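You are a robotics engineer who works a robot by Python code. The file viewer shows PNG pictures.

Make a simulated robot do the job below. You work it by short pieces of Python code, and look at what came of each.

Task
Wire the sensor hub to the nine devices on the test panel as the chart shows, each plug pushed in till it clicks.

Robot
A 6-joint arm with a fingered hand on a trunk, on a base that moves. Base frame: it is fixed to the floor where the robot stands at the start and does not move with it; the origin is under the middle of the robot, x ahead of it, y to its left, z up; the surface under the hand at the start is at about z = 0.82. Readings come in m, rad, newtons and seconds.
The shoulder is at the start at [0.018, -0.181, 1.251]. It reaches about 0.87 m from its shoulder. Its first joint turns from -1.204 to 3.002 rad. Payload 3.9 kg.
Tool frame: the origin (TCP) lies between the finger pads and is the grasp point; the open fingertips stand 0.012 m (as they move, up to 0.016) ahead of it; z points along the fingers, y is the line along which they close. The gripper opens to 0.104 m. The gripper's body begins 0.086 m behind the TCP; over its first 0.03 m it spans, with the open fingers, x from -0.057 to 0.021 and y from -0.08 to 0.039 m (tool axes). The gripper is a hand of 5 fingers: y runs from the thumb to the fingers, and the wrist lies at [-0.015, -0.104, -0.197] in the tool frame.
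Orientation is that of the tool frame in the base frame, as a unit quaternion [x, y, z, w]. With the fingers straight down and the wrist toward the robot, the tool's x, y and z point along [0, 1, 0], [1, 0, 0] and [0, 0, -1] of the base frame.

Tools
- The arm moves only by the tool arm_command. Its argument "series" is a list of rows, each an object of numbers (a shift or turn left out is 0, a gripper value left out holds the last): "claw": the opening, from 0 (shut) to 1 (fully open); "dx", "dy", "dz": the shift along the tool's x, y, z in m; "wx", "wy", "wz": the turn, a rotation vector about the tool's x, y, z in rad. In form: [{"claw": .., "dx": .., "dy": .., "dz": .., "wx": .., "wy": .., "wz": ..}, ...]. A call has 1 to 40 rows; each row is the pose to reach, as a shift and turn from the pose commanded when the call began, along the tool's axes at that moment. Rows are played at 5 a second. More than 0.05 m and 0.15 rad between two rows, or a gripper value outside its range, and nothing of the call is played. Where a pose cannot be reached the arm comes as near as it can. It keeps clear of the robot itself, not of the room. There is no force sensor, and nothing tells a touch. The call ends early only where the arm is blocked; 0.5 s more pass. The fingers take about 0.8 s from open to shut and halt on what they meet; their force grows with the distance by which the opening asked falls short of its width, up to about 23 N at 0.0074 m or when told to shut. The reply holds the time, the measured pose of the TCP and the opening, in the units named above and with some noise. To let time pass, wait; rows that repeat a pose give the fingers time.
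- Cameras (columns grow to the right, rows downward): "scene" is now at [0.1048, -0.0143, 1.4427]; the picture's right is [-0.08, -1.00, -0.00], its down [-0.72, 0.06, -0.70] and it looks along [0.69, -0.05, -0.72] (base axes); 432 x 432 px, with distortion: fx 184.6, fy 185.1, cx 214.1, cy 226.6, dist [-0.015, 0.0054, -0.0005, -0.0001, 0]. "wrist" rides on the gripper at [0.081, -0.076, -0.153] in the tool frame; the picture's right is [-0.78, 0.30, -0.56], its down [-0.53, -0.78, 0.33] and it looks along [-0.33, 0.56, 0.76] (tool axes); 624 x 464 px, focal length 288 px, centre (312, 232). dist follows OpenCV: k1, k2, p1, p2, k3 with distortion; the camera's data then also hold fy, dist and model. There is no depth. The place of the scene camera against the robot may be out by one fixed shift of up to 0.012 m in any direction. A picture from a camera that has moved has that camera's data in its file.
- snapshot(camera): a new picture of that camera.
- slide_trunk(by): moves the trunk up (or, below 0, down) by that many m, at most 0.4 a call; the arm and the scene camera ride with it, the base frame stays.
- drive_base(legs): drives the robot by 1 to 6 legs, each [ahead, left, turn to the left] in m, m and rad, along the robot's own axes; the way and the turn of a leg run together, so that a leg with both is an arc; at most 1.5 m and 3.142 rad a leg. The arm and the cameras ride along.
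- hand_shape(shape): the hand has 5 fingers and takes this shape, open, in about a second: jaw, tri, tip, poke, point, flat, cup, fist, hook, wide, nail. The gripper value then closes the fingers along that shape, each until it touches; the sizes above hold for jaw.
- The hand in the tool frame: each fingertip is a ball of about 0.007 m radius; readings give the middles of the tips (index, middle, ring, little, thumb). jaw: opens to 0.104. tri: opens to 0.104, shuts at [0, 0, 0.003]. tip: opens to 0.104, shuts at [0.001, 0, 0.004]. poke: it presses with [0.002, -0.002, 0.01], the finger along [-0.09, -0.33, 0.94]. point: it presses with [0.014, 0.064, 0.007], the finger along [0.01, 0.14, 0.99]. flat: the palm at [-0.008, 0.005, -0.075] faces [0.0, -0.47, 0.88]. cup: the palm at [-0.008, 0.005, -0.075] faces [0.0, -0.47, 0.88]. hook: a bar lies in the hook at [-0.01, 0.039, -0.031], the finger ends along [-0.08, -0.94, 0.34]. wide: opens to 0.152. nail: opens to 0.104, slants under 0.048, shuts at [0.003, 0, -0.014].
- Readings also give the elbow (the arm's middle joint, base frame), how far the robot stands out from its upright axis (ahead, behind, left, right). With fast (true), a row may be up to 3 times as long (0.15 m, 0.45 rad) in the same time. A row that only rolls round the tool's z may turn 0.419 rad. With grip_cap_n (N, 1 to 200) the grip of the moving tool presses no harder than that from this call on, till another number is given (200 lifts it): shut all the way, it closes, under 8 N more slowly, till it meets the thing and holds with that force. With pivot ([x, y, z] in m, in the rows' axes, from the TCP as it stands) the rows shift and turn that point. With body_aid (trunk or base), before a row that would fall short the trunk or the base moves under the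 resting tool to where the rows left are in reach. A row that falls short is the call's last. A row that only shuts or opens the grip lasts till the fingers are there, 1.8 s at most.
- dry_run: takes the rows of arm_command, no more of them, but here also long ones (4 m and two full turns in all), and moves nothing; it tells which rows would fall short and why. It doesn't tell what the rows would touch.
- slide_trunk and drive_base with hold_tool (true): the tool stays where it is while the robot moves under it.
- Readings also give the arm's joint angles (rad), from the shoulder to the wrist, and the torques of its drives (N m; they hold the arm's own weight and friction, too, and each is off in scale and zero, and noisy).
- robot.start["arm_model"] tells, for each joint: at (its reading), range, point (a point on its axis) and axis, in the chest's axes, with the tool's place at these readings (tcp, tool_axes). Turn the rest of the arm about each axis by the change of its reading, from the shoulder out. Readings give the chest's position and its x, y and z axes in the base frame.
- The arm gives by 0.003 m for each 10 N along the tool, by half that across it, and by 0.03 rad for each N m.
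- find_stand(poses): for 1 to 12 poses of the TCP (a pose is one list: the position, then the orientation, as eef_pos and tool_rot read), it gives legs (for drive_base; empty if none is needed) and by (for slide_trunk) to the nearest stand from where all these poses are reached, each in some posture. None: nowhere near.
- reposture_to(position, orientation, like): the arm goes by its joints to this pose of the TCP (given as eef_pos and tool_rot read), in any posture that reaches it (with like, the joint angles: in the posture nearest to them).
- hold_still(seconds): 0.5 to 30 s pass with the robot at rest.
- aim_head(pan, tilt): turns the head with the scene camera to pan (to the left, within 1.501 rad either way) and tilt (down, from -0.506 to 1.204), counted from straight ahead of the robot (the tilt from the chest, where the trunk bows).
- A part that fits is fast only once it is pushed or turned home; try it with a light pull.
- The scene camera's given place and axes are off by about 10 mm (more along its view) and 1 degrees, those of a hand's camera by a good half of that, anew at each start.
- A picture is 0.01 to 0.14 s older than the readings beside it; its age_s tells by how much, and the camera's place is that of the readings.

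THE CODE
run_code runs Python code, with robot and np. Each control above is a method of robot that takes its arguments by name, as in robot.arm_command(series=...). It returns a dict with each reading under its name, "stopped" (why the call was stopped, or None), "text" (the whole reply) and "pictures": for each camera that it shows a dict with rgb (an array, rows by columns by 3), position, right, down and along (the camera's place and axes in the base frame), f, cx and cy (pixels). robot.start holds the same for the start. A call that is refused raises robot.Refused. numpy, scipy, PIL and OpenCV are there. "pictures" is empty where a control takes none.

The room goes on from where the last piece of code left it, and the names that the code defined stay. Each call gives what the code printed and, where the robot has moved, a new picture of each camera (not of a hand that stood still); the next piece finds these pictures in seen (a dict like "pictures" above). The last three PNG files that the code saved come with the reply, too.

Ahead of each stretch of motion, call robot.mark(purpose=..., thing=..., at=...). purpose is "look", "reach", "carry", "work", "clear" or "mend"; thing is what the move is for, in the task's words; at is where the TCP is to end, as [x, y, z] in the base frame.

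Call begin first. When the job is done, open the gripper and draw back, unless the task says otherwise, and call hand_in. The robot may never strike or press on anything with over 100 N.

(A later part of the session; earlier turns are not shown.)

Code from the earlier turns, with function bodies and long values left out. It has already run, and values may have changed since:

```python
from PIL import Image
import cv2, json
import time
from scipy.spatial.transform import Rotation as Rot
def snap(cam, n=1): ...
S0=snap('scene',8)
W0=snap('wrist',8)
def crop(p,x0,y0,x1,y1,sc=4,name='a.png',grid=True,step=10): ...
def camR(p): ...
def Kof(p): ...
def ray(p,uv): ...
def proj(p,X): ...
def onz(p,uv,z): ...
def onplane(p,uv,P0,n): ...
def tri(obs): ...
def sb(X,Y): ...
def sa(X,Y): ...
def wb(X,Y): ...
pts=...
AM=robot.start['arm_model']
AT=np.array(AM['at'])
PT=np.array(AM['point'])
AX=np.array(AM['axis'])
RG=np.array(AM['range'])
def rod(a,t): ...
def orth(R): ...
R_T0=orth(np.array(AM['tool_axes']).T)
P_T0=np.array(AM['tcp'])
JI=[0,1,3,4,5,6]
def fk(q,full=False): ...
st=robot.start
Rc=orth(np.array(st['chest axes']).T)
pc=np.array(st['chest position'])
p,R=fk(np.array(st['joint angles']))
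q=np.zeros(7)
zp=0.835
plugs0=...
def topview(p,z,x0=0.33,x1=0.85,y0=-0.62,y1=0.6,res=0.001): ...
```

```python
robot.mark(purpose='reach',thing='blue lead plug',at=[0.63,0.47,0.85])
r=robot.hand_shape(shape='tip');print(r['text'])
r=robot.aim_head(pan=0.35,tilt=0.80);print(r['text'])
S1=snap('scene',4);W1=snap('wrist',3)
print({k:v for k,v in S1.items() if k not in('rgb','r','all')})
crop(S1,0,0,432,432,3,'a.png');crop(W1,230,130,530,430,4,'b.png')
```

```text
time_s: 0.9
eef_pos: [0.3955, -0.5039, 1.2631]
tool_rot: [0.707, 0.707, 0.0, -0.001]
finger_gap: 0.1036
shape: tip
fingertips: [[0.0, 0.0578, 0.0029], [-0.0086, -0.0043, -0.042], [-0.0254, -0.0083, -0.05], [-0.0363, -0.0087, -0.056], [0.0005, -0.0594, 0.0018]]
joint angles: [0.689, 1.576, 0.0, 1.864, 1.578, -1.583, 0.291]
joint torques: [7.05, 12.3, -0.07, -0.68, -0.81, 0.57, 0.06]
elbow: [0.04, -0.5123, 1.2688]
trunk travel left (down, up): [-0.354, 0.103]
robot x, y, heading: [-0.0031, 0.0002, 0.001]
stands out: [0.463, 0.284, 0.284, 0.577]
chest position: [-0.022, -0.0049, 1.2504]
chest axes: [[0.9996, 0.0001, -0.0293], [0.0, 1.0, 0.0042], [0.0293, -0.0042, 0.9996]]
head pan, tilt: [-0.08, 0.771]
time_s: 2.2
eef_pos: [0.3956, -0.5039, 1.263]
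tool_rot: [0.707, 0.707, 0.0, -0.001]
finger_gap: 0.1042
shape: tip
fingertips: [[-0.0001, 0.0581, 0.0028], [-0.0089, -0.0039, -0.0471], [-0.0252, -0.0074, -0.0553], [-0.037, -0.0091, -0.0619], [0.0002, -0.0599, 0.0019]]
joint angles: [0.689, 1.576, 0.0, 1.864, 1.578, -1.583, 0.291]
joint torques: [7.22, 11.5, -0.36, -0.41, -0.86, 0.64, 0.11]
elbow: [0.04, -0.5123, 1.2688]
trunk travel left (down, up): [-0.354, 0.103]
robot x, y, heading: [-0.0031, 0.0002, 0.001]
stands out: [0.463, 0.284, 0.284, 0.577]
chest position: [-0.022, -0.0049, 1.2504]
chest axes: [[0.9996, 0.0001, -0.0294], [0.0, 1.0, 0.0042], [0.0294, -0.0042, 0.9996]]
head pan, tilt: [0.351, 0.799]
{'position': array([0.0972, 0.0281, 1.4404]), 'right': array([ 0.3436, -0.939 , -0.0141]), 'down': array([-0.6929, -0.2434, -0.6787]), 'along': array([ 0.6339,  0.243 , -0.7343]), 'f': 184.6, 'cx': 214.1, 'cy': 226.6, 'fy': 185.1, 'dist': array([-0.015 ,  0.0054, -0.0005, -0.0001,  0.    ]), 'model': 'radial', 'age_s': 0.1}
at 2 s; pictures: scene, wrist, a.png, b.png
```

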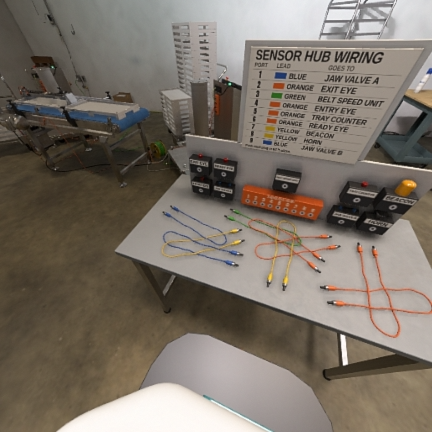

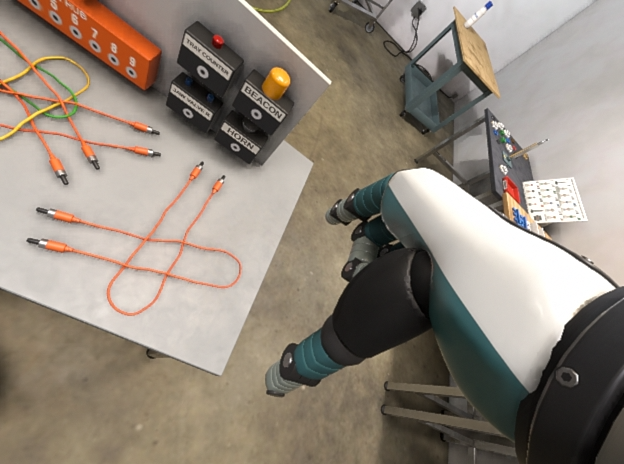

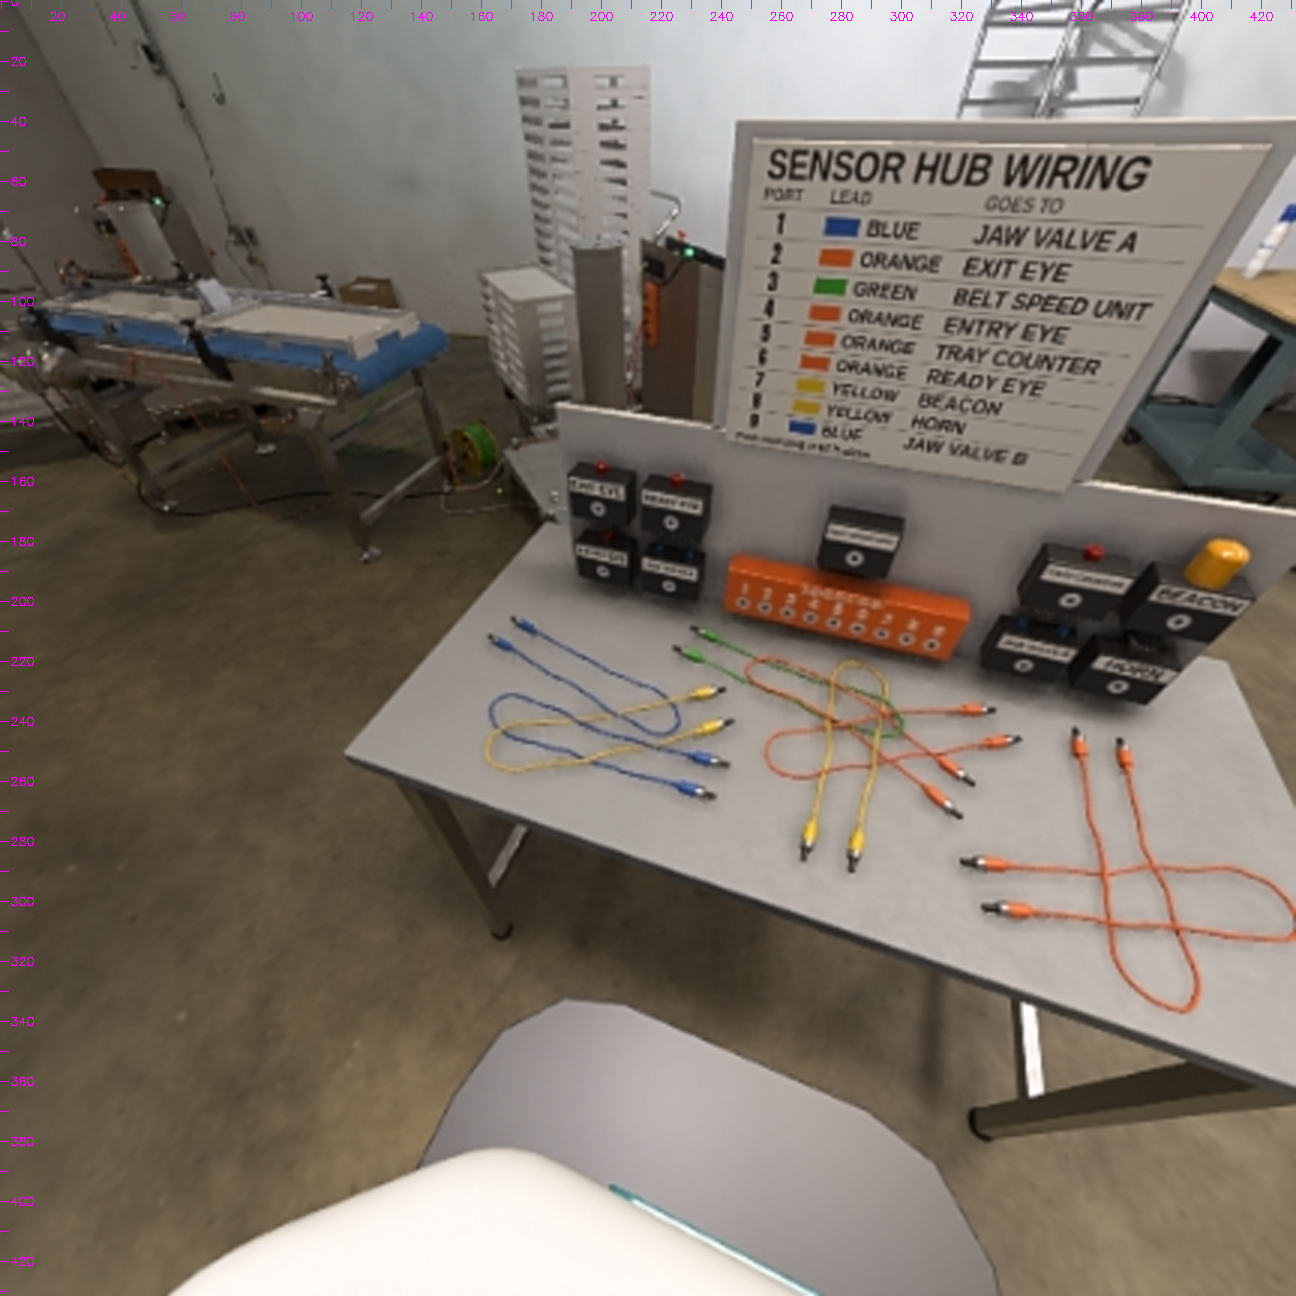

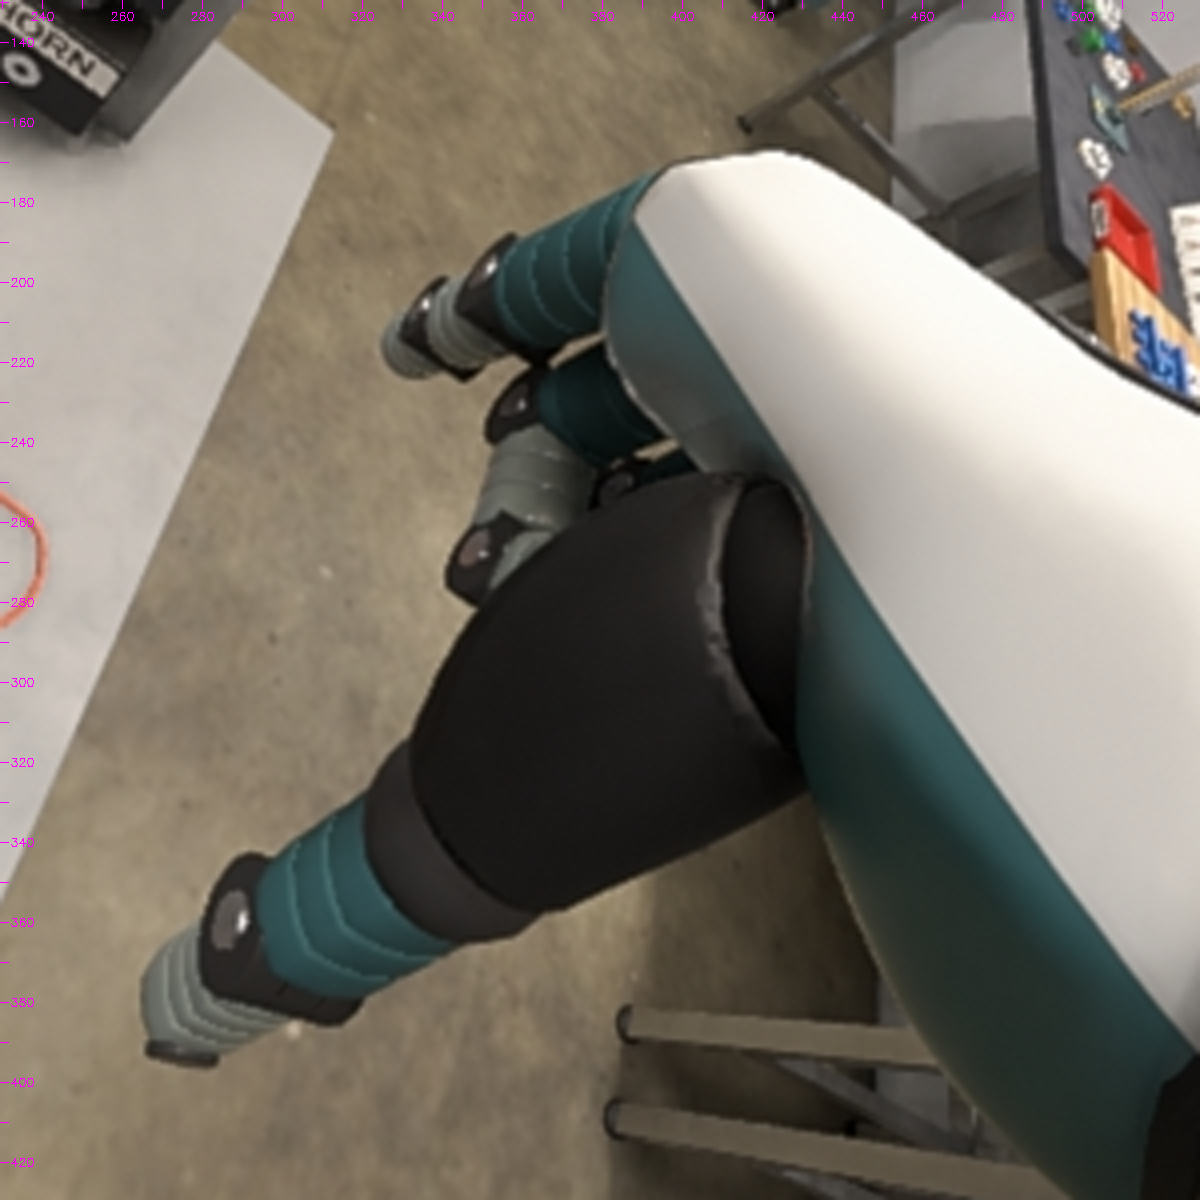

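```python
for a,b in [((166,354.6),(208.3,334.3)),((250.5,348.6),(289,369.8)),((145,363),(187.8,332.5)),((269.8,353.3),(311,386.8)),((124,387),(167,343.5)),((152,426),(203,395))]:
    print(tri([(S0,a),(S1,b)]))
# wrist camera in the tool frame
def Rq(q): return Rot.from_quat(q).as_matrix()
Rt=Rq(st['tool_rot']);pt=np.array(st['eef_pos'])
WC=dict(W0);WC['position']=Rt.T@(W0['position']-pt)
for k in('right','down','along'):WC[k]=Rt.T@W0[k]
print(WC['position'],camR(WC).T)
print(proj(WC,[[0,0.058,0.003],[0,-0.0599,0.002],[-0.0089,-0.0039,-0.0471],[0,0,0]]))
for uv in[(350,268),(358,230),(383,251)]:
    print([onplane(WC,uv,[x,0,0],np.array([1,0,0.])) for x in(-0.009,-0.026)])
def ik(p,R,q0,it=60):
    q=np.array(q0,float)
    for i in range(it):
        pp,RR,pts,axs=fk(q,True)
        e=np.r_[p-pp,0.25*Rot.from_matrix(R@RR.T).as_rotvec()]
        if np.linalg.norm(e)<1e-4: return q,True
        J=np.r_[np.cross(axs,pp-pts).T,0.25*axs.T]
        dq=J.T@np.linalg.solve(J@J.T+1e-4*np.eye(6),e); m=np.abs(dq).max()
        if m>0.4:dq*=0.4/m
        q[JI]+=dq; q=np.clip(q,RG[:,0],RG[:,1])
    return q,False
def toolR(phi,a=30,rho=0):
    phi,a,rho=np.radians([phi,a,rho])
    d=np.array([np.cos(phi),np.sin(phi),0]);y=np.array([np.sin(phi),-np.cos(phi),0]);u=np.array([0,0,1.])
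    R=np.array([np.cos(a)*d+np.sin(a)*u,y,np.sin(a)*d-np.cos(a)*u]).T
    return rod(d,rho)@R   # rho>0: thumb side goes up
print(toolR(0,30,20)@np.array([0,-1,0]))
CH0=np.array([-0.019,-0.005,1.2504]);RCH0=Rc.copy()
def Rz(t): return np.array([[np.cos(t),-np.sin(t),0],[np.sin(t),np.cos(t),0],[0,0,1]])
def chest(b,dz=0): return np.array([b[0],b[1],dz])+Rz(b[2])@CH0,Rz(b[2])@RCH0
def ikb(p,R,b,q0,dz=0):
    c,Rc_=chest(b,dz); return ik(Rc_.T@(np.array(p)-c),Rc_.T@R,q0)
rng=np.random.default_rng(0)
def allik(p,R,b,dz=0,n=14):
    sols=[]
    for i in range(n):
        q0=np.array([0.6,0.4,0,1.2,rng.uniform(-2.8,2.8),rng.choice([-1,1])*1.0,rng.uniform(-3,3)])
        q,ok=ikb(p,R,b,q0,dz)
        if ok and not any(np.abs(q-s).max()<0.05 for s in sols): sols.append(q)
    return sols
for nm,p,R,b in [('B1b',[0.628,0.462,0.835],toolR(75),(0.10,0.4,0)),('p1',[0.76,0.115,0.88],toolR(0),(0.10,0.4,0)),('p1r',[0.76,0.115,0.88],toolR(0,30,20),(0.10,0.4,0)),('jva',[0.76,0.237,0.88],toolR(0,30,0),(0.10,0.4,0)),('jvar',[0.76,0.237,0.88],toolR(0,30,20),(0.10,0.4,0))]:
    print(nm,allik(p,R,b))
```

```text
(array([0.1875, 0.0817, 0.9767]), [array([0. , 0.6]), array([ 0.1, -0.5])])
(array([ 0.1961, -0.1114,  0.9061]), [array([0.1, 0.4]), array([-0. , -0.4])])
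(array([0.1813, 0.1338, 0.9414]), [array([0. , 0.8]), array([ 0.2, -0.6])])
(array([ 0.1772, -0.1475,  0.9393]), [array([0.2, 0.7]), array([-0. , -0.8])])
(array([0.1432, 0.1684, 0.9459]), [array([-0.1,  0.9]), array([ 0.2, -0.7])])
(array([0.0942, 0.0414, 1.2065]), [array([-0. ,  1.9]), array([ 0.3, -1.5])])
[ 0.0813 -0.0778 -0.151 ] [[-0.7763  0.2944 -0.5574]
 [-0.5343 -0.7765  0.3339]
 [-0.3346  0.5571  0.7601]]
[[334.6089 218.1246]
 [280.346  383.1919]
 [376.8831 280.8082]
 [314.9063 283.9288]]
[array([-0.009 ,  0.0116, -0.0204]), array([-0.026 ,  0.0284,  0.0041])]
[array([-0.009 ,  0.0432, -0.0182]), array([-0.026 ,  0.066 ,  0.0068])]
[array([-0.009 ,  0.0152, -0.0473]), array([-0.026 ,  0.0328, -0.0277])]
[0.     0.9397 0.342 ]
B1b []
p1 [array([ 0.6852, -0.091 ,  0.    ,  0.9966, -0.7838, -1.2557,  1.8866]), array([ 0.6621,  0.1096,  0.    ,  1.2835,  2.5974,  1.4113, -1.489 ])]
p1r [array([ 0.7048,  0.0071,  0.    ,  1.119 , -0.3352, -1.369 ,  1.8207])]
jva [array([ 0.7169, -0.3078,  0.    ,  0.8726, -1.0018, -1.302 ,  2.0493]), array([ 0.6825, -0.1623,  0.    ,  1.2458,  2.3275,  1.4498, -1.4135])]
jvar [array([ 0.7064, -0.2362,  0.    ,  1.0709, -0.576 , -1.3766,  1.9436]), array([ 0.6906, -0.0044,  0.    ,  1.2757,  2.8015,  1.5048, -1.3643])]
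at 2 s; pictures: none, as the robot has not moved
```

```python
AXn=AX/np.maximum(np.linalg.norm(AX,axis=1,keepdims=True),1e-9)
def skew(a): return np.array([[0,-a[2],a[1]],[a[2],0,-a[0]],[-a[1],a[0],0]])
KS=[skew(a) for a in AXn]
def fkB(Q):
    n=len(Q);R=np.tile(np.eye(3),(n,1,1));t=np.zeros((n,3));pts=[];axs=[]
    for i in JI:
        pts.append(R@PT[i]+t);axs.append(R@AXn[i]);th=(Q[:,i]-AT[i])[:,None,None]
        Ri=np.eye(3)+np.sin(th)*KS[i]+(1-np.cos(th))*(KS[i]@KS[i])
        t=np.einsum('nij,nj->ni',R,PT[i]-Ri@PT[i])+t;R=R@Ri
    return R@P_T0+t,R@R_T0,np.stack(pts,1),np.stack(axs,1)
def ikB(P,R,Q0,it=40):
    Q=np.array(Q0,float)
    for i in range(it):
        pp,RR,pts,axs=fkB(Q)
        e=np.c_[P-pp,0.25*Rot.from_matrix(R@RR.transpose(0,2,1)).as_rotvec()]
        J=np.concatenate([np.cross(axs,pp[:,None]-pts),0.25*axs],2).transpose(0,2,1)
        dq=np.einsum('nji,nj->ni',J,np.linalg.solve(J@J.transpose(0,2,1)+1e-4*np.eye(6),e[...,None])[...,0])
        m=np.abs(dq).max(1,keepdims=True);dq*=np.minimum(1,0.4/np.maximum(m,1e-9))
        Q[:,JI]+=dq;Q=np.clip(Q,RG[:,0],RG[:,1])
    return Q,np.linalg.norm(e,axis=1)<5e-4
def margin(Q):
    m=np.minimum(Q-RG[:,0],RG[:,1]-Q)[...,JI].min(-1)
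    return np.minimum(np.minimum(m,Q[...,3]-0.35),np.abs(Q[...,5])-0.3)
def standmap(p,R,bx=0.10,ys=np.arange(0.9,-0.61,-0.05),hs=np.radians([45,30,15,0,-15,-30,-45]),dz=0,sg=-1):
    B=[(bx,y,h) for h in hs for y in ys];P=[];RR=[]
    for b in B:
        c,Rc_=chest(b,dz);P.append(Rc_.T@(np.array(p)-c));RR.append(Rc_.T@R)
    P=np.array(P);RR=np.array(RR);best=np.full(len(B),-1.);bq=np.zeros((len(B),7))
    for q5 in(-1.5,0,1.5):
      for q7 in(-2,0,2):
        Q,ok=ikB(P,RR,np.tile([0.7,0.4,0,1.2,q5,sg*1.2,q7],(len(B),1)))
        m=np.where(ok&(Q[:,5]*sg>0),margin(Q),-1);u=m>best;best[u]=m[u];bq[u]=Q[u]
    return best.reshape(len(hs),len(ys)),bq.reshape(len(hs),len(ys),7),ys,hs
def showmap(nm,p,R,**k):
    m,bq,ys,hs=standmap(p,R,**k);s=nm+': '
    for i,h in enumerate(hs):
        ok=ys[m[i]>0.1]
        if len(ok): s+=' h%d[%.2f,%.2f]'%(round(np.degrees(h)),ok.min(),ok.max())
    print(s)
SK={'p%d'%(i+1):np.array([0.795,0.115-0.035*i,0.88]) for i in range(9)}
SK.update(exit=np.array([0.795,0.353,0.995]),ready=np.array([0.795,0.237,0.995]),entry=np.array([0.795,0.353,0.88]),jva=np.array([0.795,0.237,0.88]),belt=np.array([0.795,-0.025,0.995]),tray=np.array([0.795,-0.287,0.995]),beacon=np.array([0.795,-0.403,0.995]),jvb=np.array([0.795,-0.287,0.88]),horn=np.array([0.795,-0.403,0.88]))
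t0=time.time()
for k in['p1','p9','entry','exit','jva','horn']:
    for rho in(0,15): showmap(k+' r%d'%rho,SK[k]-[0.03,0,0],toolR(0,30,rho))
G0={}
for k,(a,b) in plugs0.items():
    A=onz(S0,a,0.83);B=onz(S0,b,0.83);d=A-B;d/=np.linalg.norm(d);G0[k]=(A-0.036*d,np.degrees(np.arctan2(d[1],d[0])))
    showmap(k+' %s %d'%(G0[k][0][:2].round(2),G0[k][1]),G0[k][0],toolR(G0[k][1]))
print(time.time()-t0)
```

```text
p1 r0:  h45[-0.05,0.35] h30[-0.00,0.75] h15[0.15,0.70] h0[0.30,0.65] h-15[0.45,0.45]
p1 r15:  h45[-0.10,0.75] h30[-0.05,0.70] h15[0.15,0.70] h0[0.30,0.60] h-15[0.40,0.50]
p9 r0:  h45[-0.35,0.05] h30[-0.25,0.45] h15[-0.15,0.45] h0[-0.00,0.35] h-15[0.15,0.20]
p9 r15:  h45[-0.40,-0.00] h30[-0.35,0.45] h15[-0.15,0.40] h0[-0.00,0.35] h-15[0.15,0.20]
entry r0:  h45[0.15,0.55] h30[0.25,0.90] h15[0.40,0.90] h0[0.55,0.85] h-15[0.65,0.70]
entry r15:  h45[0.10,0.50] h30[0.20,0.90] h15[0.35,0.90] h0[0.50,0.85] h-15[0.65,0.70]
exit r0:  h45[0.15,0.15] h30[0.20,0.70] h15[0.40,0.90] h0[0.55,0.90] h-15[0.70,0.85]
exit r15:  h45[0.10,0.15] h30[0.20,0.65] h15[0.40,0.90] h0[0.55,0.90] h-15[0.65,0.80]
jva r0:  h45[0.05,0.45] h30[0.15,0.85] h15[0.25,0.85] h0[0.45,0.75] h-15[0.55,0.60]
jva r15:  h45[-0.00,0.40] h30[0.05,0.85] h15[0.25,0.80] h0[0.40,0.75] h-15[0.55,0.60]
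horn r0:  h45[-0.60,-0.20] h30[-0.50,0.25] h15[-0.35,0.20] h0[-0.20,0.10] h-15[-0.10,-0.05]
horn r15:  h45[-0.60,-0.25] h30[-0.55,0.20] h15[-0.40,0.15] h0[-0.25,0.10] h-15[-0.10,-0.05]
B1a [0.68 0.45] 76:  h45[0.05,0.50] h30[0.25,0.65] h15[0.40,0.90] h0[0.50,0.90] h-15[0.65,0.85] h-30[0.75,0.75]
B1b [0.63 0.46] 75:  h45[0.15,0.50] h30[0.35,0.65] h15[0.45,0.80] h0[0.55,0.90] h-15[0.65,0.90] h-30[0.75,0.90]
B2a [0.53 0.1 ] -88:  h30[0.65,0.70]
B2b [0.47 0.11] -90:  h45[0.35,0.35] h30[0.75,0.75]
Y1a [0.64 0.13] -58:  h45[0.50,0.80] h30[0.75,0.75] h15[0.60,0.70] h0[0.40,0.60]
Y1b [0.58 0.11] -52:  h30[0.60,0.60] h15[0.60,0.80] h0[0.35,0.75] h-15[0.50,0.65]
Ga [0.76 0.16] 76:  h45[-0.20,0.25] h30[-0.15,0.60] h15[0.05,0.60] h0[0.20,0.50] h-15[0.30,0.40]
Gb [0.71 0.17] 77:  h45[-0.25,0.65] h30[-0.05,0.65] h15[0.10,0.65] h0[0.20,0.60] h-15[0.35,0.55]
Y2a [ 0.46 -0.05] 175:  h45[-0.50,-0.05] h30[-0.25,0.45] h15[0.10,0.35]
Y2b [ 0.47 -0.1 ] 175:  h45[-0.55,-0.10] h30[-0.35,0.40] h15[-0.00,0.30]
OCa [ 0.62 -0.21] -123: 
OCb [ 0.57 -0.19] -125:  h45[0.05,0.25]
ODa [ 0.73 -0.24] -68: 
ODb [ 0.68 -0.27] -59:  h45[0.15,0.20] h30[0.20,0.30] h15[0.05,0.20]
OAa [ 0.71 -0.37] 0:  h45[-0.55,-0.15] h30[-0.45,0.30] h15[-0.30,0.25] h0[-0.15,0.20] h-15[-0.05,0.10]
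OAb [ 0.71 -0.43] 1:  h45[-0.60,-0.20] h30[-0.55,0.25] h15[-0.35,0.20] h0[-0.20,0.15] h-15[-0.10,0.05]
OBa [ 0.49 -0.25] 101:  h45[-0.40,-0.25] h30[-0.30,-0.20] h15[-0.25,0.30] h0[-0.20,0.30] h-15[-0.10,0.25] h-30[-0.05,0.20] h-45[0.10,0.15]
OBb [ 0.45 -0.27] 103:  h45[-0.35,-0.25] h30[-0.30,-0.20] h15[-0.25,0.30] h0[-0.20,0.30] h-15[-0.15,0.25] h-30[-0.05,0.20] h-45[0.05,0.15]
49.802961587905884
at 2 s; pictures: none, as the robot has not moved
```

```python
def widesearch(p,R,xs=(0.09,0.0,-0.1),ys=np.arange(0.9,-0.51,-0.1),hs=np.radians([45,30,15,0,-15,-30,-45,-60]),dzs=(0,0.1)):
    B=[(x,y,h,dz) for x in xs for h in hs for y in ys for dz in dzs];P=[];RR=[]
    for b in B:
        c,Rc_=chest(b,b[3]);P.append(Rc_.T@(np.array(p)-c));RR.append(Rc_.T@R)
    P=np.array(P);RR=np.array(RR);B=np.array(B)
    wc=P+RR@np.array([-0.015,-0.104,-0.197]);keep=np.linalg.norm(wc-PT[1],axis=1)<0.68
    P,RR,B=P[keep],RR[keep],B[keep];out=[]
    for sg in(-1,1):
      best=np.full(len(B),-1.);bq=np.zeros((len(B),7))
      for q5 in(-1.5,1.5):
        for q7 in(-1.5,1.5):
          Q,ok=ikB(P,RR,np.tile([0.7,0.8,0,1.2,q5,sg*1.2,q7],(len(B),1)),35)
          m=np.where(ok&(Q[:,5]*sg>0),margin(Q),-1);u=m>best;best[u]=m[u];bq[u]=Q[u]
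      out.append((best,bq))
    return B,out
t0=time.time()
for k in['B2a','B2b','OCa','OCb','ODa','ODb','Y1a','Y2a']:
    B,out=widesearch(G0[k][0],toolR(G0[k][1]))
    print(k,G0[k])
    for sg,(m,bq) in zip((-1,1),out):
        o=np.argsort(-m)[:3]
        print('  sg',sg,'n',(m>0.05).sum())
        for i in o:
            if m[i]>0: print('     ',B[i].round(2),round(m[i],2),bq[i].round(2))
print(time.time()-t0)
```

```text
B2a (array([0.5254, 0.1012, 0.83  ]), np.float64(-88.95498717719482))
  sg -1 n 10
      [0.09 0.6  0.79 0.1 ] 0.4 [-0.57  1.04  0.    1.16  1.13 -1.6  -2.61]
      [0.09 0.5  0.79 0.1 ] 0.24 [-0.5   0.99  0.    1.42  1.09 -1.77 -2.35]
      [0.   0.6  0.79 0.  ] 0.23 [-0.41  1.23  0.    1.04  1.22 -1.77 -2.74]
  sg 1 n 13
      [0.09 0.6  0.79 0.1 ] 0.36 [-0.47  1.1   0.    0.71 -2.02  1.52  0.13]
      [0.09 0.5  0.79 0.1 ] 0.33 [-0.43  1.07  0.    1.01 -2.05  1.67  0.41]
      [0.09 0.7  0.52 0.  ] 0.28 [-0.1   1.22  0.    0.69 -2.34  1.72 -0.13]
B2b (array([0.474 , 0.1053, 0.83  ]), np.float64(-90.9430823315046))
  sg -1 n 13
      [0.09 0.5  0.79 0.1 ] 0.39 [-0.73  1.08  0.    1.62  1.24 -1.62 -2.18]
      [0.09 0.6  0.79 0.1 ] 0.29 [-0.86  1.14  0.    1.39  1.32 -1.43 -2.42]
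      [0.   0.6  0.79 0.1 ] 0.22 [-0.22  0.94  0.    0.84  0.9  -1.7  -2.79]
  sg 1 n 18
      [0.09 0.7  0.52 0.  ] 0.46 [-0.65  1.4   0.    0.91 -1.81  1.55  0.08]
      [0.09 0.5  0.79 0.1 ] 0.44 [-0.65  1.12  0.    1.19 -1.88  1.57  0.57]
      [0.09 0.6  0.79 0.1 ] 0.39 [-0.76  1.15  0.    0.93 -1.79  1.42  0.3 ]
OCa (array([ 0.6226, -0.2067,  0.83  ]), np.float64(-123.04969437643346))
  sg -1 n 0
  sg 1 n 0
OCb (array([ 0.5677, -0.1907,  0.83  ]), np.float64(-125.80964300191742))
  sg -1 n 2
      [0.09 0.2  0.79 0.  ] 0.2 [-0.45  1.31  0.    1.14  1.8  -1.8  -2.08]
      [0.09 0.1  0.79 0.  ] 0.16 [-0.31  1.25  0.    1.38  1.78 -1.84 -1.77]
      [0.09 0.1  0.79 0.1 ] 0.04 [ 0.06  0.85  0.    0.96  1.2  -1.97 -2.03]
  sg 1 n 5
      [0.09 0.1  0.79 0.1 ] 0.12 [ 0.16  0.91  0.    0.47 -2.12  1.88  0.67]
      [0.09 0.2  0.79 0.  ] 0.1 [-0.28  1.22  0.    0.65 -1.64  1.91  0.61]
      [ 0.09 -0.2   0.79  0.1 ] 0.08 [ 0.6   0.49  0.    0.5  -2.42  1.93  1.12]
ODa (array([ 0.7338, -0.2363,  0.83  ]), np.float64(-68.05520121360827))
  sg -1 n 0
  sg 1 n 0
ODb (array([ 0.6839, -0.2681,  0.83  ]), np.float64(-59.01786631447615))
  sg -1 n 4
      [0.09 0.1  0.26 0.  ] 0.17 [ 0.8   0.24  0.    0.59 -0.53 -1.78  2.83]
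      [0.09 0.2  0.52 0.  ] 0.17 [ 0.4   0.72  0.    0.87 -0.03 -1.81  2.83]
      [ 0.09 -0.2   0.79  0.1 ] 0.08 [ 0.72  0.24  0.    0.44 -0.22 -1.84 -2.92]
  sg 1 n 6
      [0.09 0.2  0.79 0.  ] 0.43 [-0.3   1.29  0.    0.85 -2.25  1.57 -0.19]
      [0.09 0.1  0.79 0.  ] 0.17 [-0.11  1.19  0.    1.07 -2.42  1.83 -0.05]
      [0.09 0.2  0.26 0.  ] 0.12 [ 0.84  0.58  0.    0.61  2.74  1.7  -0.6 ]
Y1a (array([0.6371, 0.1326, 0.83  ]), np.float64(-58.5852285689381))
  sg -1 n 10
      [0.09 0.5  0.79 0.  ] 0.23 [-0.58  1.29  0.    1.66  1.05 -1.78 -2.59]
      [0.09 0.5  0.   0.  ] 0.21 [ 0.82 -0.02  0.    0.59 -0.73 -1.75  2.79]
      [0.09 0.7  0.26 0.  ] 0.2 [ 0.69  0.57  0.    0.55 -0.33 -1.54  2.65]
  sg 1 n 15
      [0.09 0.6  0.79 0.1 ] 0.38 [-0.22  1.06  0.    0.76 -2.48  1.46 -0.16]
      [0.09 0.5  0.79 0.  ] 0.3 [-0.45  1.34  0.    1.27 -2.11  1.71  0.17]
      [0.09 0.6  0.   0.  ] 0.27 [ 0.86  0.32  0.    0.74  2.55  1.73 -0.68]
Y2a (array([ 0.4609, -0.0491,  0.83  ]), np.float64(175.80935685457672))
  sg -1 n 83
      [0.   0.1  0.79 0.1 ] 0.79 [-0.33  1.04  0.    1.34  2.   -1.22 -1.12]
      [0.   0.   0.79 0.1 ] 0.74 [-0.15  0.84  0.    1.47  1.7  -1.26 -0.85]
      [0.   0.   0.79 0.  ] 0.71 [-0.37  1.27  0.    1.76  2.07 -1.01 -0.74]
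  sg 1 n 93
      [ 0.09 -0.1   0.79  0.1 ] 0.78 [-0.16  0.6   0.    1.37 -1.65  1.22  2.18]
      [0.   0.   0.79 0.  ] 0.77 [-0.29  1.05  0.    1.36 -1.15  1.24  2.07]
      [0.09 0.   0.79 0.1 ] 0.74 [-0.41  0.8   0.    1.38 -1.33  1.12  1.97]
5.718209981918335
at 2 s; pictures: none, as the robot has not moved
```

```python
def table(nm,p,R,hs=(30,45,60,75,90),dz=0,x=0.09):
    B,out=widesearch(p,R,xs=(x,),ys=np.arange(0.95,-0.91,-0.05),hs=np.radians(hs),dzs=(dz,))
    s='%-14s'%nm
    for sg,(m,bq) in zip('-+',out):
        s+=' |'+sg
        for h in hs:
            u=(np.abs(B[:,2]-np.radians(h))<1e-3)&(m>0.12)
            if u.any(): s+=' %d[%.2f,%.2f]'%(h,B[u,1].min(),B[u,1].max())
    print(s)
for dz in(0,0.1):
  print('dz',dz)
  for k in['p1','entry','exit','horn']: table(k,SK[k]-[0.03,0,0],toolR(0,30,10),dz=dz)
  for k in G0: 
    if k in('B1a','Y1a','Y2b','OAb','OBb','Ga','B2b'): continue
    table(k+' %d'%G0[k][1],G0[k][0],toolR(G0[k][1]),dz=dz)
```

```text
dz 0
p1             |- 30[-0.00,0.70] 45[-0.10,0.30] 60[-0.15,-0.05] 75[-0.20,-0.05] 90[-0.25,-0.25] |+ 30[-0.05,0.70] 45[-0.10,0.30] 60[-0.20,0.15] 75[-0.00,-0.00] 90[-0.15,-0.10]
entry          |- 30[0.20,0.95] 45[0.15,0.55] 60[0.10,0.40] 75[-0.00,0.05] 90[-0.05,-0.05] |+ 30[0.20,0.90] 45[0.10,0.55] 60[0.05,0.40] 75[0.20,0.25] 90[0.05,0.10]
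exit           |- 30[0.20,0.65] 45[0.10,0.50] 60[0.05,0.30] |+ 30[0.15,0.70] 45[0.50,0.50] 60[0.35,0.35] 75[-0.05,0.15] 90[-0.10,0.05]
horn           |- 30[-0.55,0.20] 45[-0.60,-0.25] 60[-0.70,-0.60] 75[-0.75,-0.70] 90[-0.80,-0.80] |+ 30[-0.55,0.15] 45[-0.65,-0.20] 60[-0.70,-0.35] 75[-0.55,-0.50] 90[-0.70,-0.65]
B1b 75         |- 30[0.35,0.65] 45[0.15,0.50] 60[-0.05,0.40] 75[-0.10,0.30] 90[-0.15,0.15] |+ 30[0.15,0.60] 45[-0.00,0.10] 60[-0.05,-0.00] 75[-0.10,-0.10]
B2a -88        |- 60[0.20,0.20] 75[0.05,0.10] 90[-0.10,-0.05] |+ 30[0.60,0.70] 45[0.40,0.40] 60[0.25,0.25] 75[0.10,0.10] 90[-0.05,-0.05]
Y1b -52        |- 30[0.80,0.80] 90[-0.00,-0.00] |+ 30[0.55,0.80] 45[0.40,0.80] 75[0.15,0.15] 90[-0.00,-0.00]
Gb 77          |- 30[-0.05,0.65] 45[-0.25,0.25] 60[-0.30,0.10] 75[-0.35,-0.05] 90[-0.40,-0.20] |+ 30[-0.20,0.65] 45[-0.25,0.20] 90[-0.20,-0.15]
Y2a 175        |- 30[-0.30,0.40] 45[-0.50,-0.05] 60[-0.55,-0.20] 75[-0.60,-0.30] 90[-0.65,-0.45] |+ 30[-0.45,0.40] 45[-0.50,-0.00] 60[-0.55,-0.20] 75[-0.60,-0.30] 90[-0.65,-0.45]
OCa -123       |- 60[-0.10,0.20] 75[-0.30,-0.20] 90[-0.45,-0.35] |+ 60[-0.05,0.10] 75[-0.25,-0.20] 90[-0.40,-0.35]
OCb -125       |- 45[0.10,0.25] 60[-0.15,-0.10] 75[-0.35,-0.25] 90[-0.55,-0.40] |+ 60[-0.15,-0.05] 75[-0.35,-0.25] 90[-0.50,-0.40]
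ODa -68        |- 60[0.05,0.15] 75[-0.10,-0.10] 90[-0.25,-0.25] |+ 60[0.05,0.15] 75[-0.10,-0.05] 90[-0.25,-0.25]
ODb -59        |- 30[0.20,0.25] 60[-0.05,-0.05] 75[-0.20,-0.20] 90[-0.35,-0.35] |+ 45[0.10,0.25] 60[-0.05,-0.05] 75[-0.20,-0.20] 90[-0.35,-0.35]
OAa 0          |- 30[-0.45,0.30] 45[-0.55,-0.15] 60[-0.60,-0.55] 75[-0.70,-0.70] |+ 30[-0.55,0.25] 45[-0.60,-0.10] 60[-0.65,-0.25] 75[-0.40,-0.40] 90[-0.55,-0.55]
OBa 101        |- 30[-0.35,-0.20] 45[-0.40,-0.25] 60[-0.60,-0.35] 75[-0.90,-0.40] 90[-0.90,-0.50] |+ 30[-0.35,0.30] 60[-0.85,-0.85]
dz 0.1
p1             |- 30[0.05,0.65] 45[-0.05,0.65] 60[-0.10,0.15] 75[-0.15,-0.10] 90[-0.05,-0.05] |+ 30[-0.00,0.60] 45[-0.05,0.65] 60[0.20,0.30] 75[0.05,0.10] 90[-0.10,-0.00]
entry          |- 30[0.30,0.90] 45[0.20,0.90] 60[0.15,0.40] 75[0.10,0.35] 90[0.20,0.20] |+ 30[0.25,0.85] 45[0.20,0.85] 60[0.10,0.50] 75[0.25,0.35] 90[0.10,0.25]
exit           |- 30[0.20,0.95] 45[0.15,0.50] 60[0.05,0.15] 75[-0.00,0.05] 90[-0.05,0.10] |+ 30[0.20,0.95] 45[0.10,0.55] 60[0.05,0.40] 75[0.25,0.25] 90[0.10,0.10]
horn           |- 30[-0.45,0.15] 45[-0.55,0.15] 60[-0.60,-0.40] 75[-0.65,-0.40] 90[-0.55,-0.55] |+ 30[-0.50,0.10] 45[-0.60,0.10] 60[-0.65,-0.25] 75[-0.50,-0.40] 90[-0.65,-0.55]
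B1b 75         |- 30[0.30,0.95] 45[0.10,0.90] 60[0.05,0.50] 75[-0.00,0.40] 90[-0.05,0.25] |+ 30[0.15,0.90] 45[0.05,0.90] 60[-0.00,0.05] 75[-0.05,-0.05]
B2a -88        |- 45[0.50,0.65] 60[0.30,0.65] 75[0.10,0.25] 90[-0.05,0.10] |+ 30[0.55,0.60] 45[0.40,0.60] 60[0.25,0.60] 75[0.10,0.30] 90[-0.10,0.15]
Y1b -52        |- 30[0.75,0.75] 45[0.45,0.60] 60[0.35,0.45] 75[0.20,0.30] 90[0.05,0.15] |+ 30[0.65,0.70] 45[0.40,0.70] 60[0.30,0.70] 75[0.15,0.30] 90[0.05,0.15]
Gb 77          |- 30[-0.10,0.60] 45[-0.15,0.25] 60[-0.20,0.55] 75[-0.25,0.10] 90[-0.30,-0.05] |+ 30[0.20,0.55] 45[-0.20,0.55] 60[0.55,0.55]
Y2a 175        |- 30[-0.30,0.35] 45[-0.45,0.35] 60[-0.50,-0.00] 75[-0.55,-0.25] 90[-0.60,-0.40] |+ 30[-0.35,0.30] 45[-0.40,0.30] 60[-0.45,0.30] 75[-0.50,-0.15] 90[-0.55,-0.35]
OCa -123       |- 60[-0.00,0.05] 75[-0.30,0.05] 90[-0.35,-0.00] |+ 75[-0.20,-0.10] 90[-0.25,-0.15]
OCb -125       |- 60[-0.15,0.15] 75[-0.40,0.15] 90[-0.45,0.10] |+ 45[0.10,0.10] 60[-0.30,0.10] 75[-0.35,0.10] 90[-0.40,-0.15]
ODa -68        |- 75[-0.15,-0.00] 90[-0.25,-0.00] |+
ODb -59        |- 60[-0.00,0.10] 75[-0.15,0.15] 90[-0.30,-0.15] |+ 60[-0.10,0.15] 75[-0.20,0.10] 90[-0.35,-0.10]
OAa 0          |- 30[-0.40,0.20] 45[-0.50,0.20] 60[-0.55,-0.30] 75[-0.25,-0.25] 90[-0.45,-0.35] |+ 30[-0.45,-0.25] 45[-0.50,0.15] 60[-0.60,-0.05] 75[-0.65,-0.20] 90[-0.50,-0.35]
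OBa 101        |- 30[-0.35,0.05] 45[-0.45,-0.25] 60[-0.75,-0.35] 75[-0.80,-0.35] 90[-0.85,-0.45] |+ 30[-0.35,0.20] 45[-0.75,-0.15] 60[-0.80,-0.25] 75[-0.85,-0.35]
at 2 s; pictures: none, as the robot has not moved
```

```python
from scipy.spatial.transform import Slerp
print('panel foot',onz(S0,(164,208),0.82),onz(S0,(244,205),0.82))
print('chart corners',tri([(S0,(119.3,50.3)),(S1,(245.3,40))]),tri([(S0,(85,153.7)),(S1,(186,134.5))]),tri([(S0,(32,310)),(S1,(115,250.3))]))
ST={'r':r}
LOG=[]
def upd(r):
    ST['r']=r; LOG.append({k:v for k,v in r.items() if k not in('pictures',)}); return r
def cur():
    r=ST['r']; return np.array(r['eef_pos']),Rq(r['tool_rot'])
def brief(r=None):
    r=r or ST['r']
    print('t',r['time_s'],'stop',r['stopped'],'p',r['eef_pos'],'gap',r['finger_gap'],'q',r['joint angles'],'base',r['robot x, y, heading'])
def rv(R): return Rot.from_matrix(R).as_rotvec()
def path(wps,vmax=0.035,wmax=0.11,start=None,blend=0.35):
    # wps: list of (p,R); rounded corners, eased at both ends
    p0,R0=start or cur(); Ps=[p0]+[np.array(w[0],float) for w in wps]; Rs=[R0]+[w[1] for w in wps]
    L=[max(np.linalg.norm(Ps[i+1]-Ps[i])/vmax,np.linalg.norm(rv(Rs[i].T@Rs[i+1]))/wmax,1e-3) for i in range(len(wps))]
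    s=np.r_[0,np.cumsum(L)];T=s[-1];sl=Slerp(s,Rot.from_matrix(np.array(Rs)));Ps=np.array(Ps)
    lin=lambda u:(np.array([np.interp(u,s,Ps[:,k]) for k in range(3)]),sl(np.clip(u,0,T)).as_matrix())
    def at(u):
        for i in range(1,len(s)-1):
            b=blend*min(L[i-1],L[i])
            if abs(u-s[i])<b:
                t=(u-s[i]+b)/(2*b);A=lin(s[i]-b+b*t);B_=lin(s[i]+b*t)
                return A[0]*(1-t)+B_[0]*t,A[1]@Rot.from_rotvec(t*rv(A[1].T@B_[1])).as_matrix()
        return lin(u)
    n=int(np.ceil(T+ (1.5 if T>2 else 0)));n=max(n,1)
    w=np.ones(n)
    if n>=4: w[0]=0.5;w[-1]=0.35;w[-2]=0.75
    us=np.cumsum(w)/w.sum()*T
    return [at(u) for u in us]
def rows(poses,claw=None,start=None):
    p0,R0=start or cur();out=[]
    for i,(p,R) in enumerate(poses):
        d=R0.T@(p-p0);w=rv(R0.T@R)
        row=dict(dx=float(d[0]),dy=float(d[1]),dz=float(d[2]),wx=float(w[0]),wy=float(w[1]),wz=float(w[2]))
        if claw is not None: row['claw']=float(claw[i] if hasattr(claw,'__len__') else claw)
        out.append(row)
    return out
TZ=0.825;FX=0.79
HANDPTS=[((0.081,-0.078,-0.155),0.035),((-0.015,-0.071,-0.153),0.045),((-0.015,-0.02,-0.10),0.042),((-0.009,0.035,-0.025),0.01),((-0.045,0.025,-0.045),0.01),((0.008,0.03,-0.06),0.013)]
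def obst(P):
    P=np.atleast_2d(P)
    def box(lo,hi):
        d=np.maximum(np.maximum(np.array(lo)-P,P-np.array(hi)),0);return np.linalg.norm(d,axis=1)
    return np.min([box((0.365,-0.62,TZ-0.04),(1,0.58,TZ)),box((FX,-0.46,TZ),(0.9,0.41,1.06)),box((FX+0.035,-0.48,TZ),(0.9,0.43,1.16)),box((FX+0.03,-0.3,TZ),(0.9,0.25,1.55)),box((FX,-0.43,TZ),(0.9,-0.37,1.11))],0)
def armclear(q,c,Rc_):
    p,R,pts,axs=fk(q,True);pts=pts@Rc_.T+c;p=Rc_@p+c;R=Rc_@R
    j6=pts[4];j5end=pts[3]+Rc_@axs[3]*((pts[4]-pts[3])@(Rc_@axs[3]))
    A=[(pts[1]*(1-t)+pts[2]*t,0.06) for t in(0.5,1)]+[(pts[3]*(1-t)+j5end*t,0.05) for t in(0,0.5,1)]+[(j6,0.05)]
    H=[(p+R@np.array(x),r_) for x,r_ in HANDPTS]
    return min(obst(x)[0]-r_ for x,r_ in A),min(obst(x)[0]-r_ for x,r_ in H)
def chestnow():
    r=ST['r'];return np.array(r['chest position']),orth(np.array(r['chest axes']).T)
def check(poses,q0=None,ch=None,verbose=False):
    c,Rc_=ch or chestnow();q=np.array(ST['r']['joint angles'] if q0 is None else q0,float);res=[]
    for p,R in poses:
        qn,ok=ik(Rc_.T@(p-c),Rc_.T@R,q);a,h=armclear(qn,c,Rc_)
        res.append((ok,margin(qn),np.abs(qn-q).max(),a,h));q=qn
        if verbose: print(ok,p.round(3),q.round(2),np.round(res[-1][1:],3))
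    res=np.array(res,float)
    return dict(ok=bool(res[:,0].all()),marg=res[:,1].min().round(2),step=res[:,2].max().round(2),arm=res[:,3].min().round(3),hand=res[:,4].min().round(3),q=q.round(2))
b=(0.07,0.42,np.radians(30));c,Rc_=chest(b);q0=np.array(r['joint angles']);p,R=fk(q0);p=c+Rc_@p;R=Rc_@R;print(p)
g=G0['B1b'][0]
P1=path([(g+[0,-0.03,0.10],toolR(75)),(g,toolR(75))],start=(p,R))
print(check(P1,q0,(c,Rc_),True))
```

```text
panel foot [0.862  0.1879 0.82  ] [ 0.8516 -0.2322  0.82  ]
chart corners (array([1.0185, 0.2459, 1.4105]), [array([0.1, 0.4]), array([ 0. , -0.4])]) (array([0.9293, 0.4835, 1.0891]), [array([0.1, 0.4]), array([ 0. , -0.4])]) (array([0.4438, 0.7189, 0.6575]), [array([-0. ,  0.2]), array([ 0. , -0.2])])
[0.6636 0.1882 1.2665]
False [0.662 0.198 1.253] [ 0.59  1.65  0.    1.9   1.61 -1.47  0.36] [0.535 0.111 0.189 0.102]
False [0.66  0.218 1.226] [ 0.54  1.62  0.    2.01  1.57 -1.43  0.54] [0.507 0.175 0.196 0.111]
False [0.657 0.237 1.199] [ 0.45  1.61  0.    2.08  1.5  -1.36  0.69] [0.43  0.152 0.199 0.115]
False [0.654 0.257 1.172] [ 0.39  1.56  0.    2.14  1.41 -1.35  0.83] [0.368 0.137 0.201 0.121]
False [0.652 0.277 1.145] [ 0.29  1.54  0.    2.21  1.31 -1.28  0.97] [0.302 0.145 0.209 0.13 ]
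False [0.649 0.296 1.118] [ 0.2   1.48  0.    2.26  1.19 -1.26  1.11] [0.252 0.136 0.217 0.13 ]
False [0.646 0.316 1.091] [ 0.08  1.47  0.    2.3   1.05 -1.18  1.25] [0.208 0.14  0.228 0.121]
False [0.644 0.335 1.064] [-0.06  1.46  0.    2.31  0.85 -1.1   1.43] [0.2   0.199 0.235 0.108]
True [0.641 0.355 1.037] [-0.28  1.61  0.    2.31  0.64 -0.92  1.76] [0.206 0.334 0.244 0.105]
True [0.638 0.375 1.01 ] [-0.53  1.84  0.    2.27  0.38 -0.77  2.24] [0.245 0.475 0.246 0.109]
True [0.636 0.394 0.983] [-0.71  2.03  0.    2.21  0.15 -0.73  2.68] [0.299 0.44  0.238 0.113]
False [0.633 0.414 0.956] [-0.85  2.21  0.    2.16 -0.01 -0.75  3.  ] [0.    0.327 0.216 0.117]
False [0.631 0.431 0.928] [-0.97  2.35  0.    2.1  -0.08 -0.79  3.  ] [0.    0.146 0.194 0.111]
False [0.63  0.443 0.897] [-1.08  2.47  0.    2.03 -0.13 -0.81  3.  ] [0.    0.111 0.17  0.081]
False [0.63  0.453 0.865] [-1.15  2.56  0.    1.95 -0.14 -0.83  3.  ] [0.    0.098 0.155 0.067]
False [0.63  0.46  0.841] [-1.15  2.57  0.    1.9  -0.11 -0.85  3.  ] [0.    0.046 0.157 0.076]
False [0.63  0.463 0.83 ] [-1.15  2.57  0.    1.88 -0.09 -0.85  3.  ] [0.    0.02  0.157 0.074]
{'ok': False, 'marg': np.float64(0.0), 'step': np.float64(0.48), 'arm': np.float64(0.155), 'hand': np.float64(0.067), 'q': array([-1.15,  2.57,  0.  ,  1.88, -0.09, -0.85,  3.  ])}
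at 2 s; pictures: none, as the robot has not moved
```

```python
def jpath(qs,ch=None,vmax=0.04,wmax=0.12,jmax=0.16,end=None,start=None):
    # smooth path through joint postures qs (first = now); model offset blended out so that it starts and ends on the given poses
    c,Rc_=ch or chestnow();qs=np.array(qs,float)
    from scipy.interpolate import CubicSpline,interp1d
    s=np.r_[0,np.cumsum(np.abs(np.diff(qs,axis=0)).max(1)+1e-6)]
    f=CubicSpline(s,qs,bc_type='natural') if len(qs)>2 else interp1d(s,qs,axis=0)
    u=np.linspace(0,s[-1],200);Q=f(u);P,R,_,_=fkB(Q);P=P@Rc_.T+c;R=Rc_@R
    dl=np.max([np.linalg.norm(np.diff(P,axis=0),axis=1)/vmax,np.linalg.norm(Rot.from_matrix(R[:-1].transpose(0,2,1)@R[1:]).as_rotvec(),axis=1)/wmax,np.abs(np.diff(Q,axis=0)).max(1)/jmax],0)
    S=np.r_[0,np.cumsum(dl)];n=max(1,int(np.ceil(S[-1]+1.5)));w=np.ones(n)
    if n>=4:w[0]=0.5;w[-1]=0.35;w[-2]=0.75
    fr=np.cumsum(w)/w.sum();uu=np.interp(fr*S[-1],S,u);Qs=f(np.minimum(uu,s[-1]));Pp,Rr,_,_=fkB(Qs);Pp=Pp@Rc_.T+c;Rr=Rc_@Rr
    p0,R0=start or cur();e0=p0-P[0];r0=rv(R0@R[0].T)
    e1=(end[0]-P[-1]) if end else e0*0;r1=rv(end[1]@R[-1].T) if end else r0*0
    return [(Pp[i]+e0*(1-fr[i])+e1*fr[i],Rot.from_rotvec(r0*(1-fr[i])+r1*fr[i]).as_matrix()@Rr[i]) for i in range(n)],Qs
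def qclear(Qs,ch=None):
    c,Rc_=ch or chestnow();a=np.array([armclear(q,c,Rc_) for q in Qs]);return a.min(0).round(3)
for b in[(0.07,0.42,np.radians(30)),(0.07,0.50,np.radians(30)),(0.08,0.55,np.radians(20))]:
    print(b)
    for nm,p,R in[('hover',g+[0,-0.03,0.12],toolR(75)),('B1b',g,toolR(75)),('B1a',G0['B1a'][0],toolR(75)),('jva',SK['jva']-[0.03,0,0],toolR(0,30,10)),('jvapre',SK['jva']-[0.1,0,-0.03],toolR(0,30,10)),('p1',SK['p1']-[0.03,0,0],toolR(0,30,10)),('Gb',G0['Gb'][0],toolR(77))]:
        print('  ',nm,[s.round(2) for s in allik(p,R,b) if s[5]<0 and s[1]<1.6])
```

```text
(0.07, 0.42, np.float64(0.5235987755982988))
   hover [array([ 0.15,  0.17,  0.  ,  2.15, -0.01, -1.49,  1.01])]
   B1b [array([ 0.05,  0.02,  0.  ,  1.85, -0.14, -1.09,  0.99])]
   B1a [array([ 0.17,  0.13,  0.  ,  1.71, -0.04, -1.06,  1.01])]
   jva [array([ 0.41,  0.39,  0.  ,  1.41, -0.27, -1.61,  2.16])]
   jvapre [array([ 0.23,  0.42,  0.  ,  1.78, -0.24, -1.83,  2.18])]
   p1 [array([ 0.22,  0.73,  0.  ,  1.46,  0.07, -1.5 ,  2.23])]
   Gb [array([-0.39,  1.1 ,  0.  ,  1.62,  0.69, -0.41,  1.27])]
(0.07, 0.5, np.float64(0.5235987755982988))
   hover [array([-0.12,  0.72,  0.  ,  2.25,  0.29, -1.27,  1.41])]
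   B1b [array([-0.1 ,  0.32,  0.  ,  1.95,  0.06, -1.04,  1.13])]
   B1a [array([ 0.02,  0.4 ,  0.  ,  1.8 ,  0.16, -1.  ,  1.1 ])]
   jva [array([ 0.29,  0.61,  0.  ,  1.46, -0.05, -1.56,  2.2 ])]
   jvapre [array([ 0.02,  0.77,  0.  ,  1.86,  0.11, -1.74,  2.39])]
   p1 [array([ 0.07,  0.94,  0.  ,  1.41,  0.29, -1.34,  2.28])]
   Gb [array([-0.6 ,  1.32,  0.  ,  1.48,  1.05, -0.12,  1.14])]
(0.08, 0.55, np.float64(0.3490658503988659))
   hover [array([ 0.04,  0.53,  0.  ,  2.19,  0.35, -1.34,  1.09])]
   B1b [array([-0.01,  0.23,  0.  ,  1.92,  0.15, -1.06,  0.88])]
   B1a [array([ 0.12,  0.29,  0.  ,  1.75,  0.23, -1.03,  0.85])]
   jva [array([ 0.45,  0.45,  0.  ,  1.33, -0.17, -1.46,  2.  ])]
   jvapre [array([ 0.22,  0.56,  0.  ,  1.73, -0.06, -1.67,  2.09])]
   p1 [array([ 0.4 ,  0.71,  0.  ,  1.2 ,  0.09, -1.28,  1.96])]
   Gb [array([-0.01,  1.02,  0.  ,  1.32,  1.33, -0.62,  0.38])]
at 2 s; pictures: none, as the robot has not moved
```

```python
def arcleg(b0,b1):
    th=b1[2]-b0[2];d=Rz(-b0[2]-th/2)[:2,:2]@(np.array(b1[:2])-np.array(b0[:2]))
    k=1 if abs(th)<1e-6 else (th/2)/np.sin(th/2)
    return [float(d[0]*k),float(d[1]*k),float(th)]
b0=ST['r']['robot x, y, heading'];bm=(-0.003,0.155,np.radians(30));b1=(0.06,0.48,np.radians(30))
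legs=[arcleg(b0,bm),arcleg(bm,b1)];print(legs)
robot.mark(purpose='reach',thing='blue lead plug',at=[0.63,0.46,0.84])
r=upd(robot.drive_base(legs=legs));print(r['text'])
r=upd(robot.aim_head(pan=-0.75,tilt=0.78));print(r['text'])
S2=snap('scene',3);W2=snap('wrist',3);W2['rd']=r
crop(S2,0,0,432,432,3,'a.png');crop(W2,0,0,624,464,2,'b.png')
```

```text
[[0.04069807320913805, 0.1511939937104348, 0.5225987755982988], [0.2170596004384196, 0.24995825622994253, 0.0]]
time_s: 6.6
eef_pos: [0.6607, 0.2474, 1.2637]
tool_rot: [0.498, 0.867, 0.0, -0.001]
finger_gap: 0.1042
shape: tip
fingertips: [[-0.0001, 0.0581, 0.0028], [-0.0089, -0.0039, -0.0471], [-0.0252, -0.0074, -0.0553], [-0.037, -0.0091, -0.0619], [0.0002, -0.0599, 0.0019]]
joint angles: [0.689, 1.576, 0.0, 1.862, 1.578, -1.583, 0.291]
joint torques: [7.41, 11.86, -0.26, -0.37, -0.76, 0.59, 0.14]
elbow: [0.3578, 0.0605, 1.2708]
trunk travel left (down, up): [-0.354, 0.103]
robot x, y, heading: [0.0652, 0.4827, 0.524]
stands out: [0.463, 0.308, 0.284, 0.577]
chest position: [0.0494, 0.4663, 1.2502]
chest axes: [[0.8637, 0.5031, -0.0293], [-0.5032, 0.8642, 0.0043], [0.0275, 0.011, 0.9996]]
head pan, tilt: [0.351, 0.799]
time_s: 8.3
eef_pos: [0.6605, 0.2476, 1.2637]
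tool_rot: [0.498, 0.867, 0.0, -0.001]
finger_gap: 0.1042
shape: tip
fingertips: [[-0.0001, 0.0581, 0.0028], [-0.0089, -0.0039, -0.0471], [-0.0252, -0.0074, -0.0553], [-0.037, -0.0091, -0.0619], [0.0002, -0.0599, 0.0019]]
joint angles: [0.689, 1.576, 0.0, 1.864, 1.578, -1.583, 0.291]
joint torques: [6.97, 12.62, 0.37, -0.12, -0.83, 0.59, 0.09]
elbow: [0.3599, 0.0599, 1.2716]
trunk travel left (down, up): [-0.354, 0.103]
robot x, y, heading: [0.0652, 0.4826, 0.524]
stands out: [0.463, 0.308, 0.284, 0.577]
chest position: [0.0494, 0.4663, 1.2502]
chest axes: [[0.8638, 0.503, -0.0294], [-0.5031, 0.8642, 0.0043], [0.0275, 0.0111, 0.9996]]
head pan, tilt: [-0.75, 0.78]
at 8 s; pictures: scene, wrist, a.png, b.png
```

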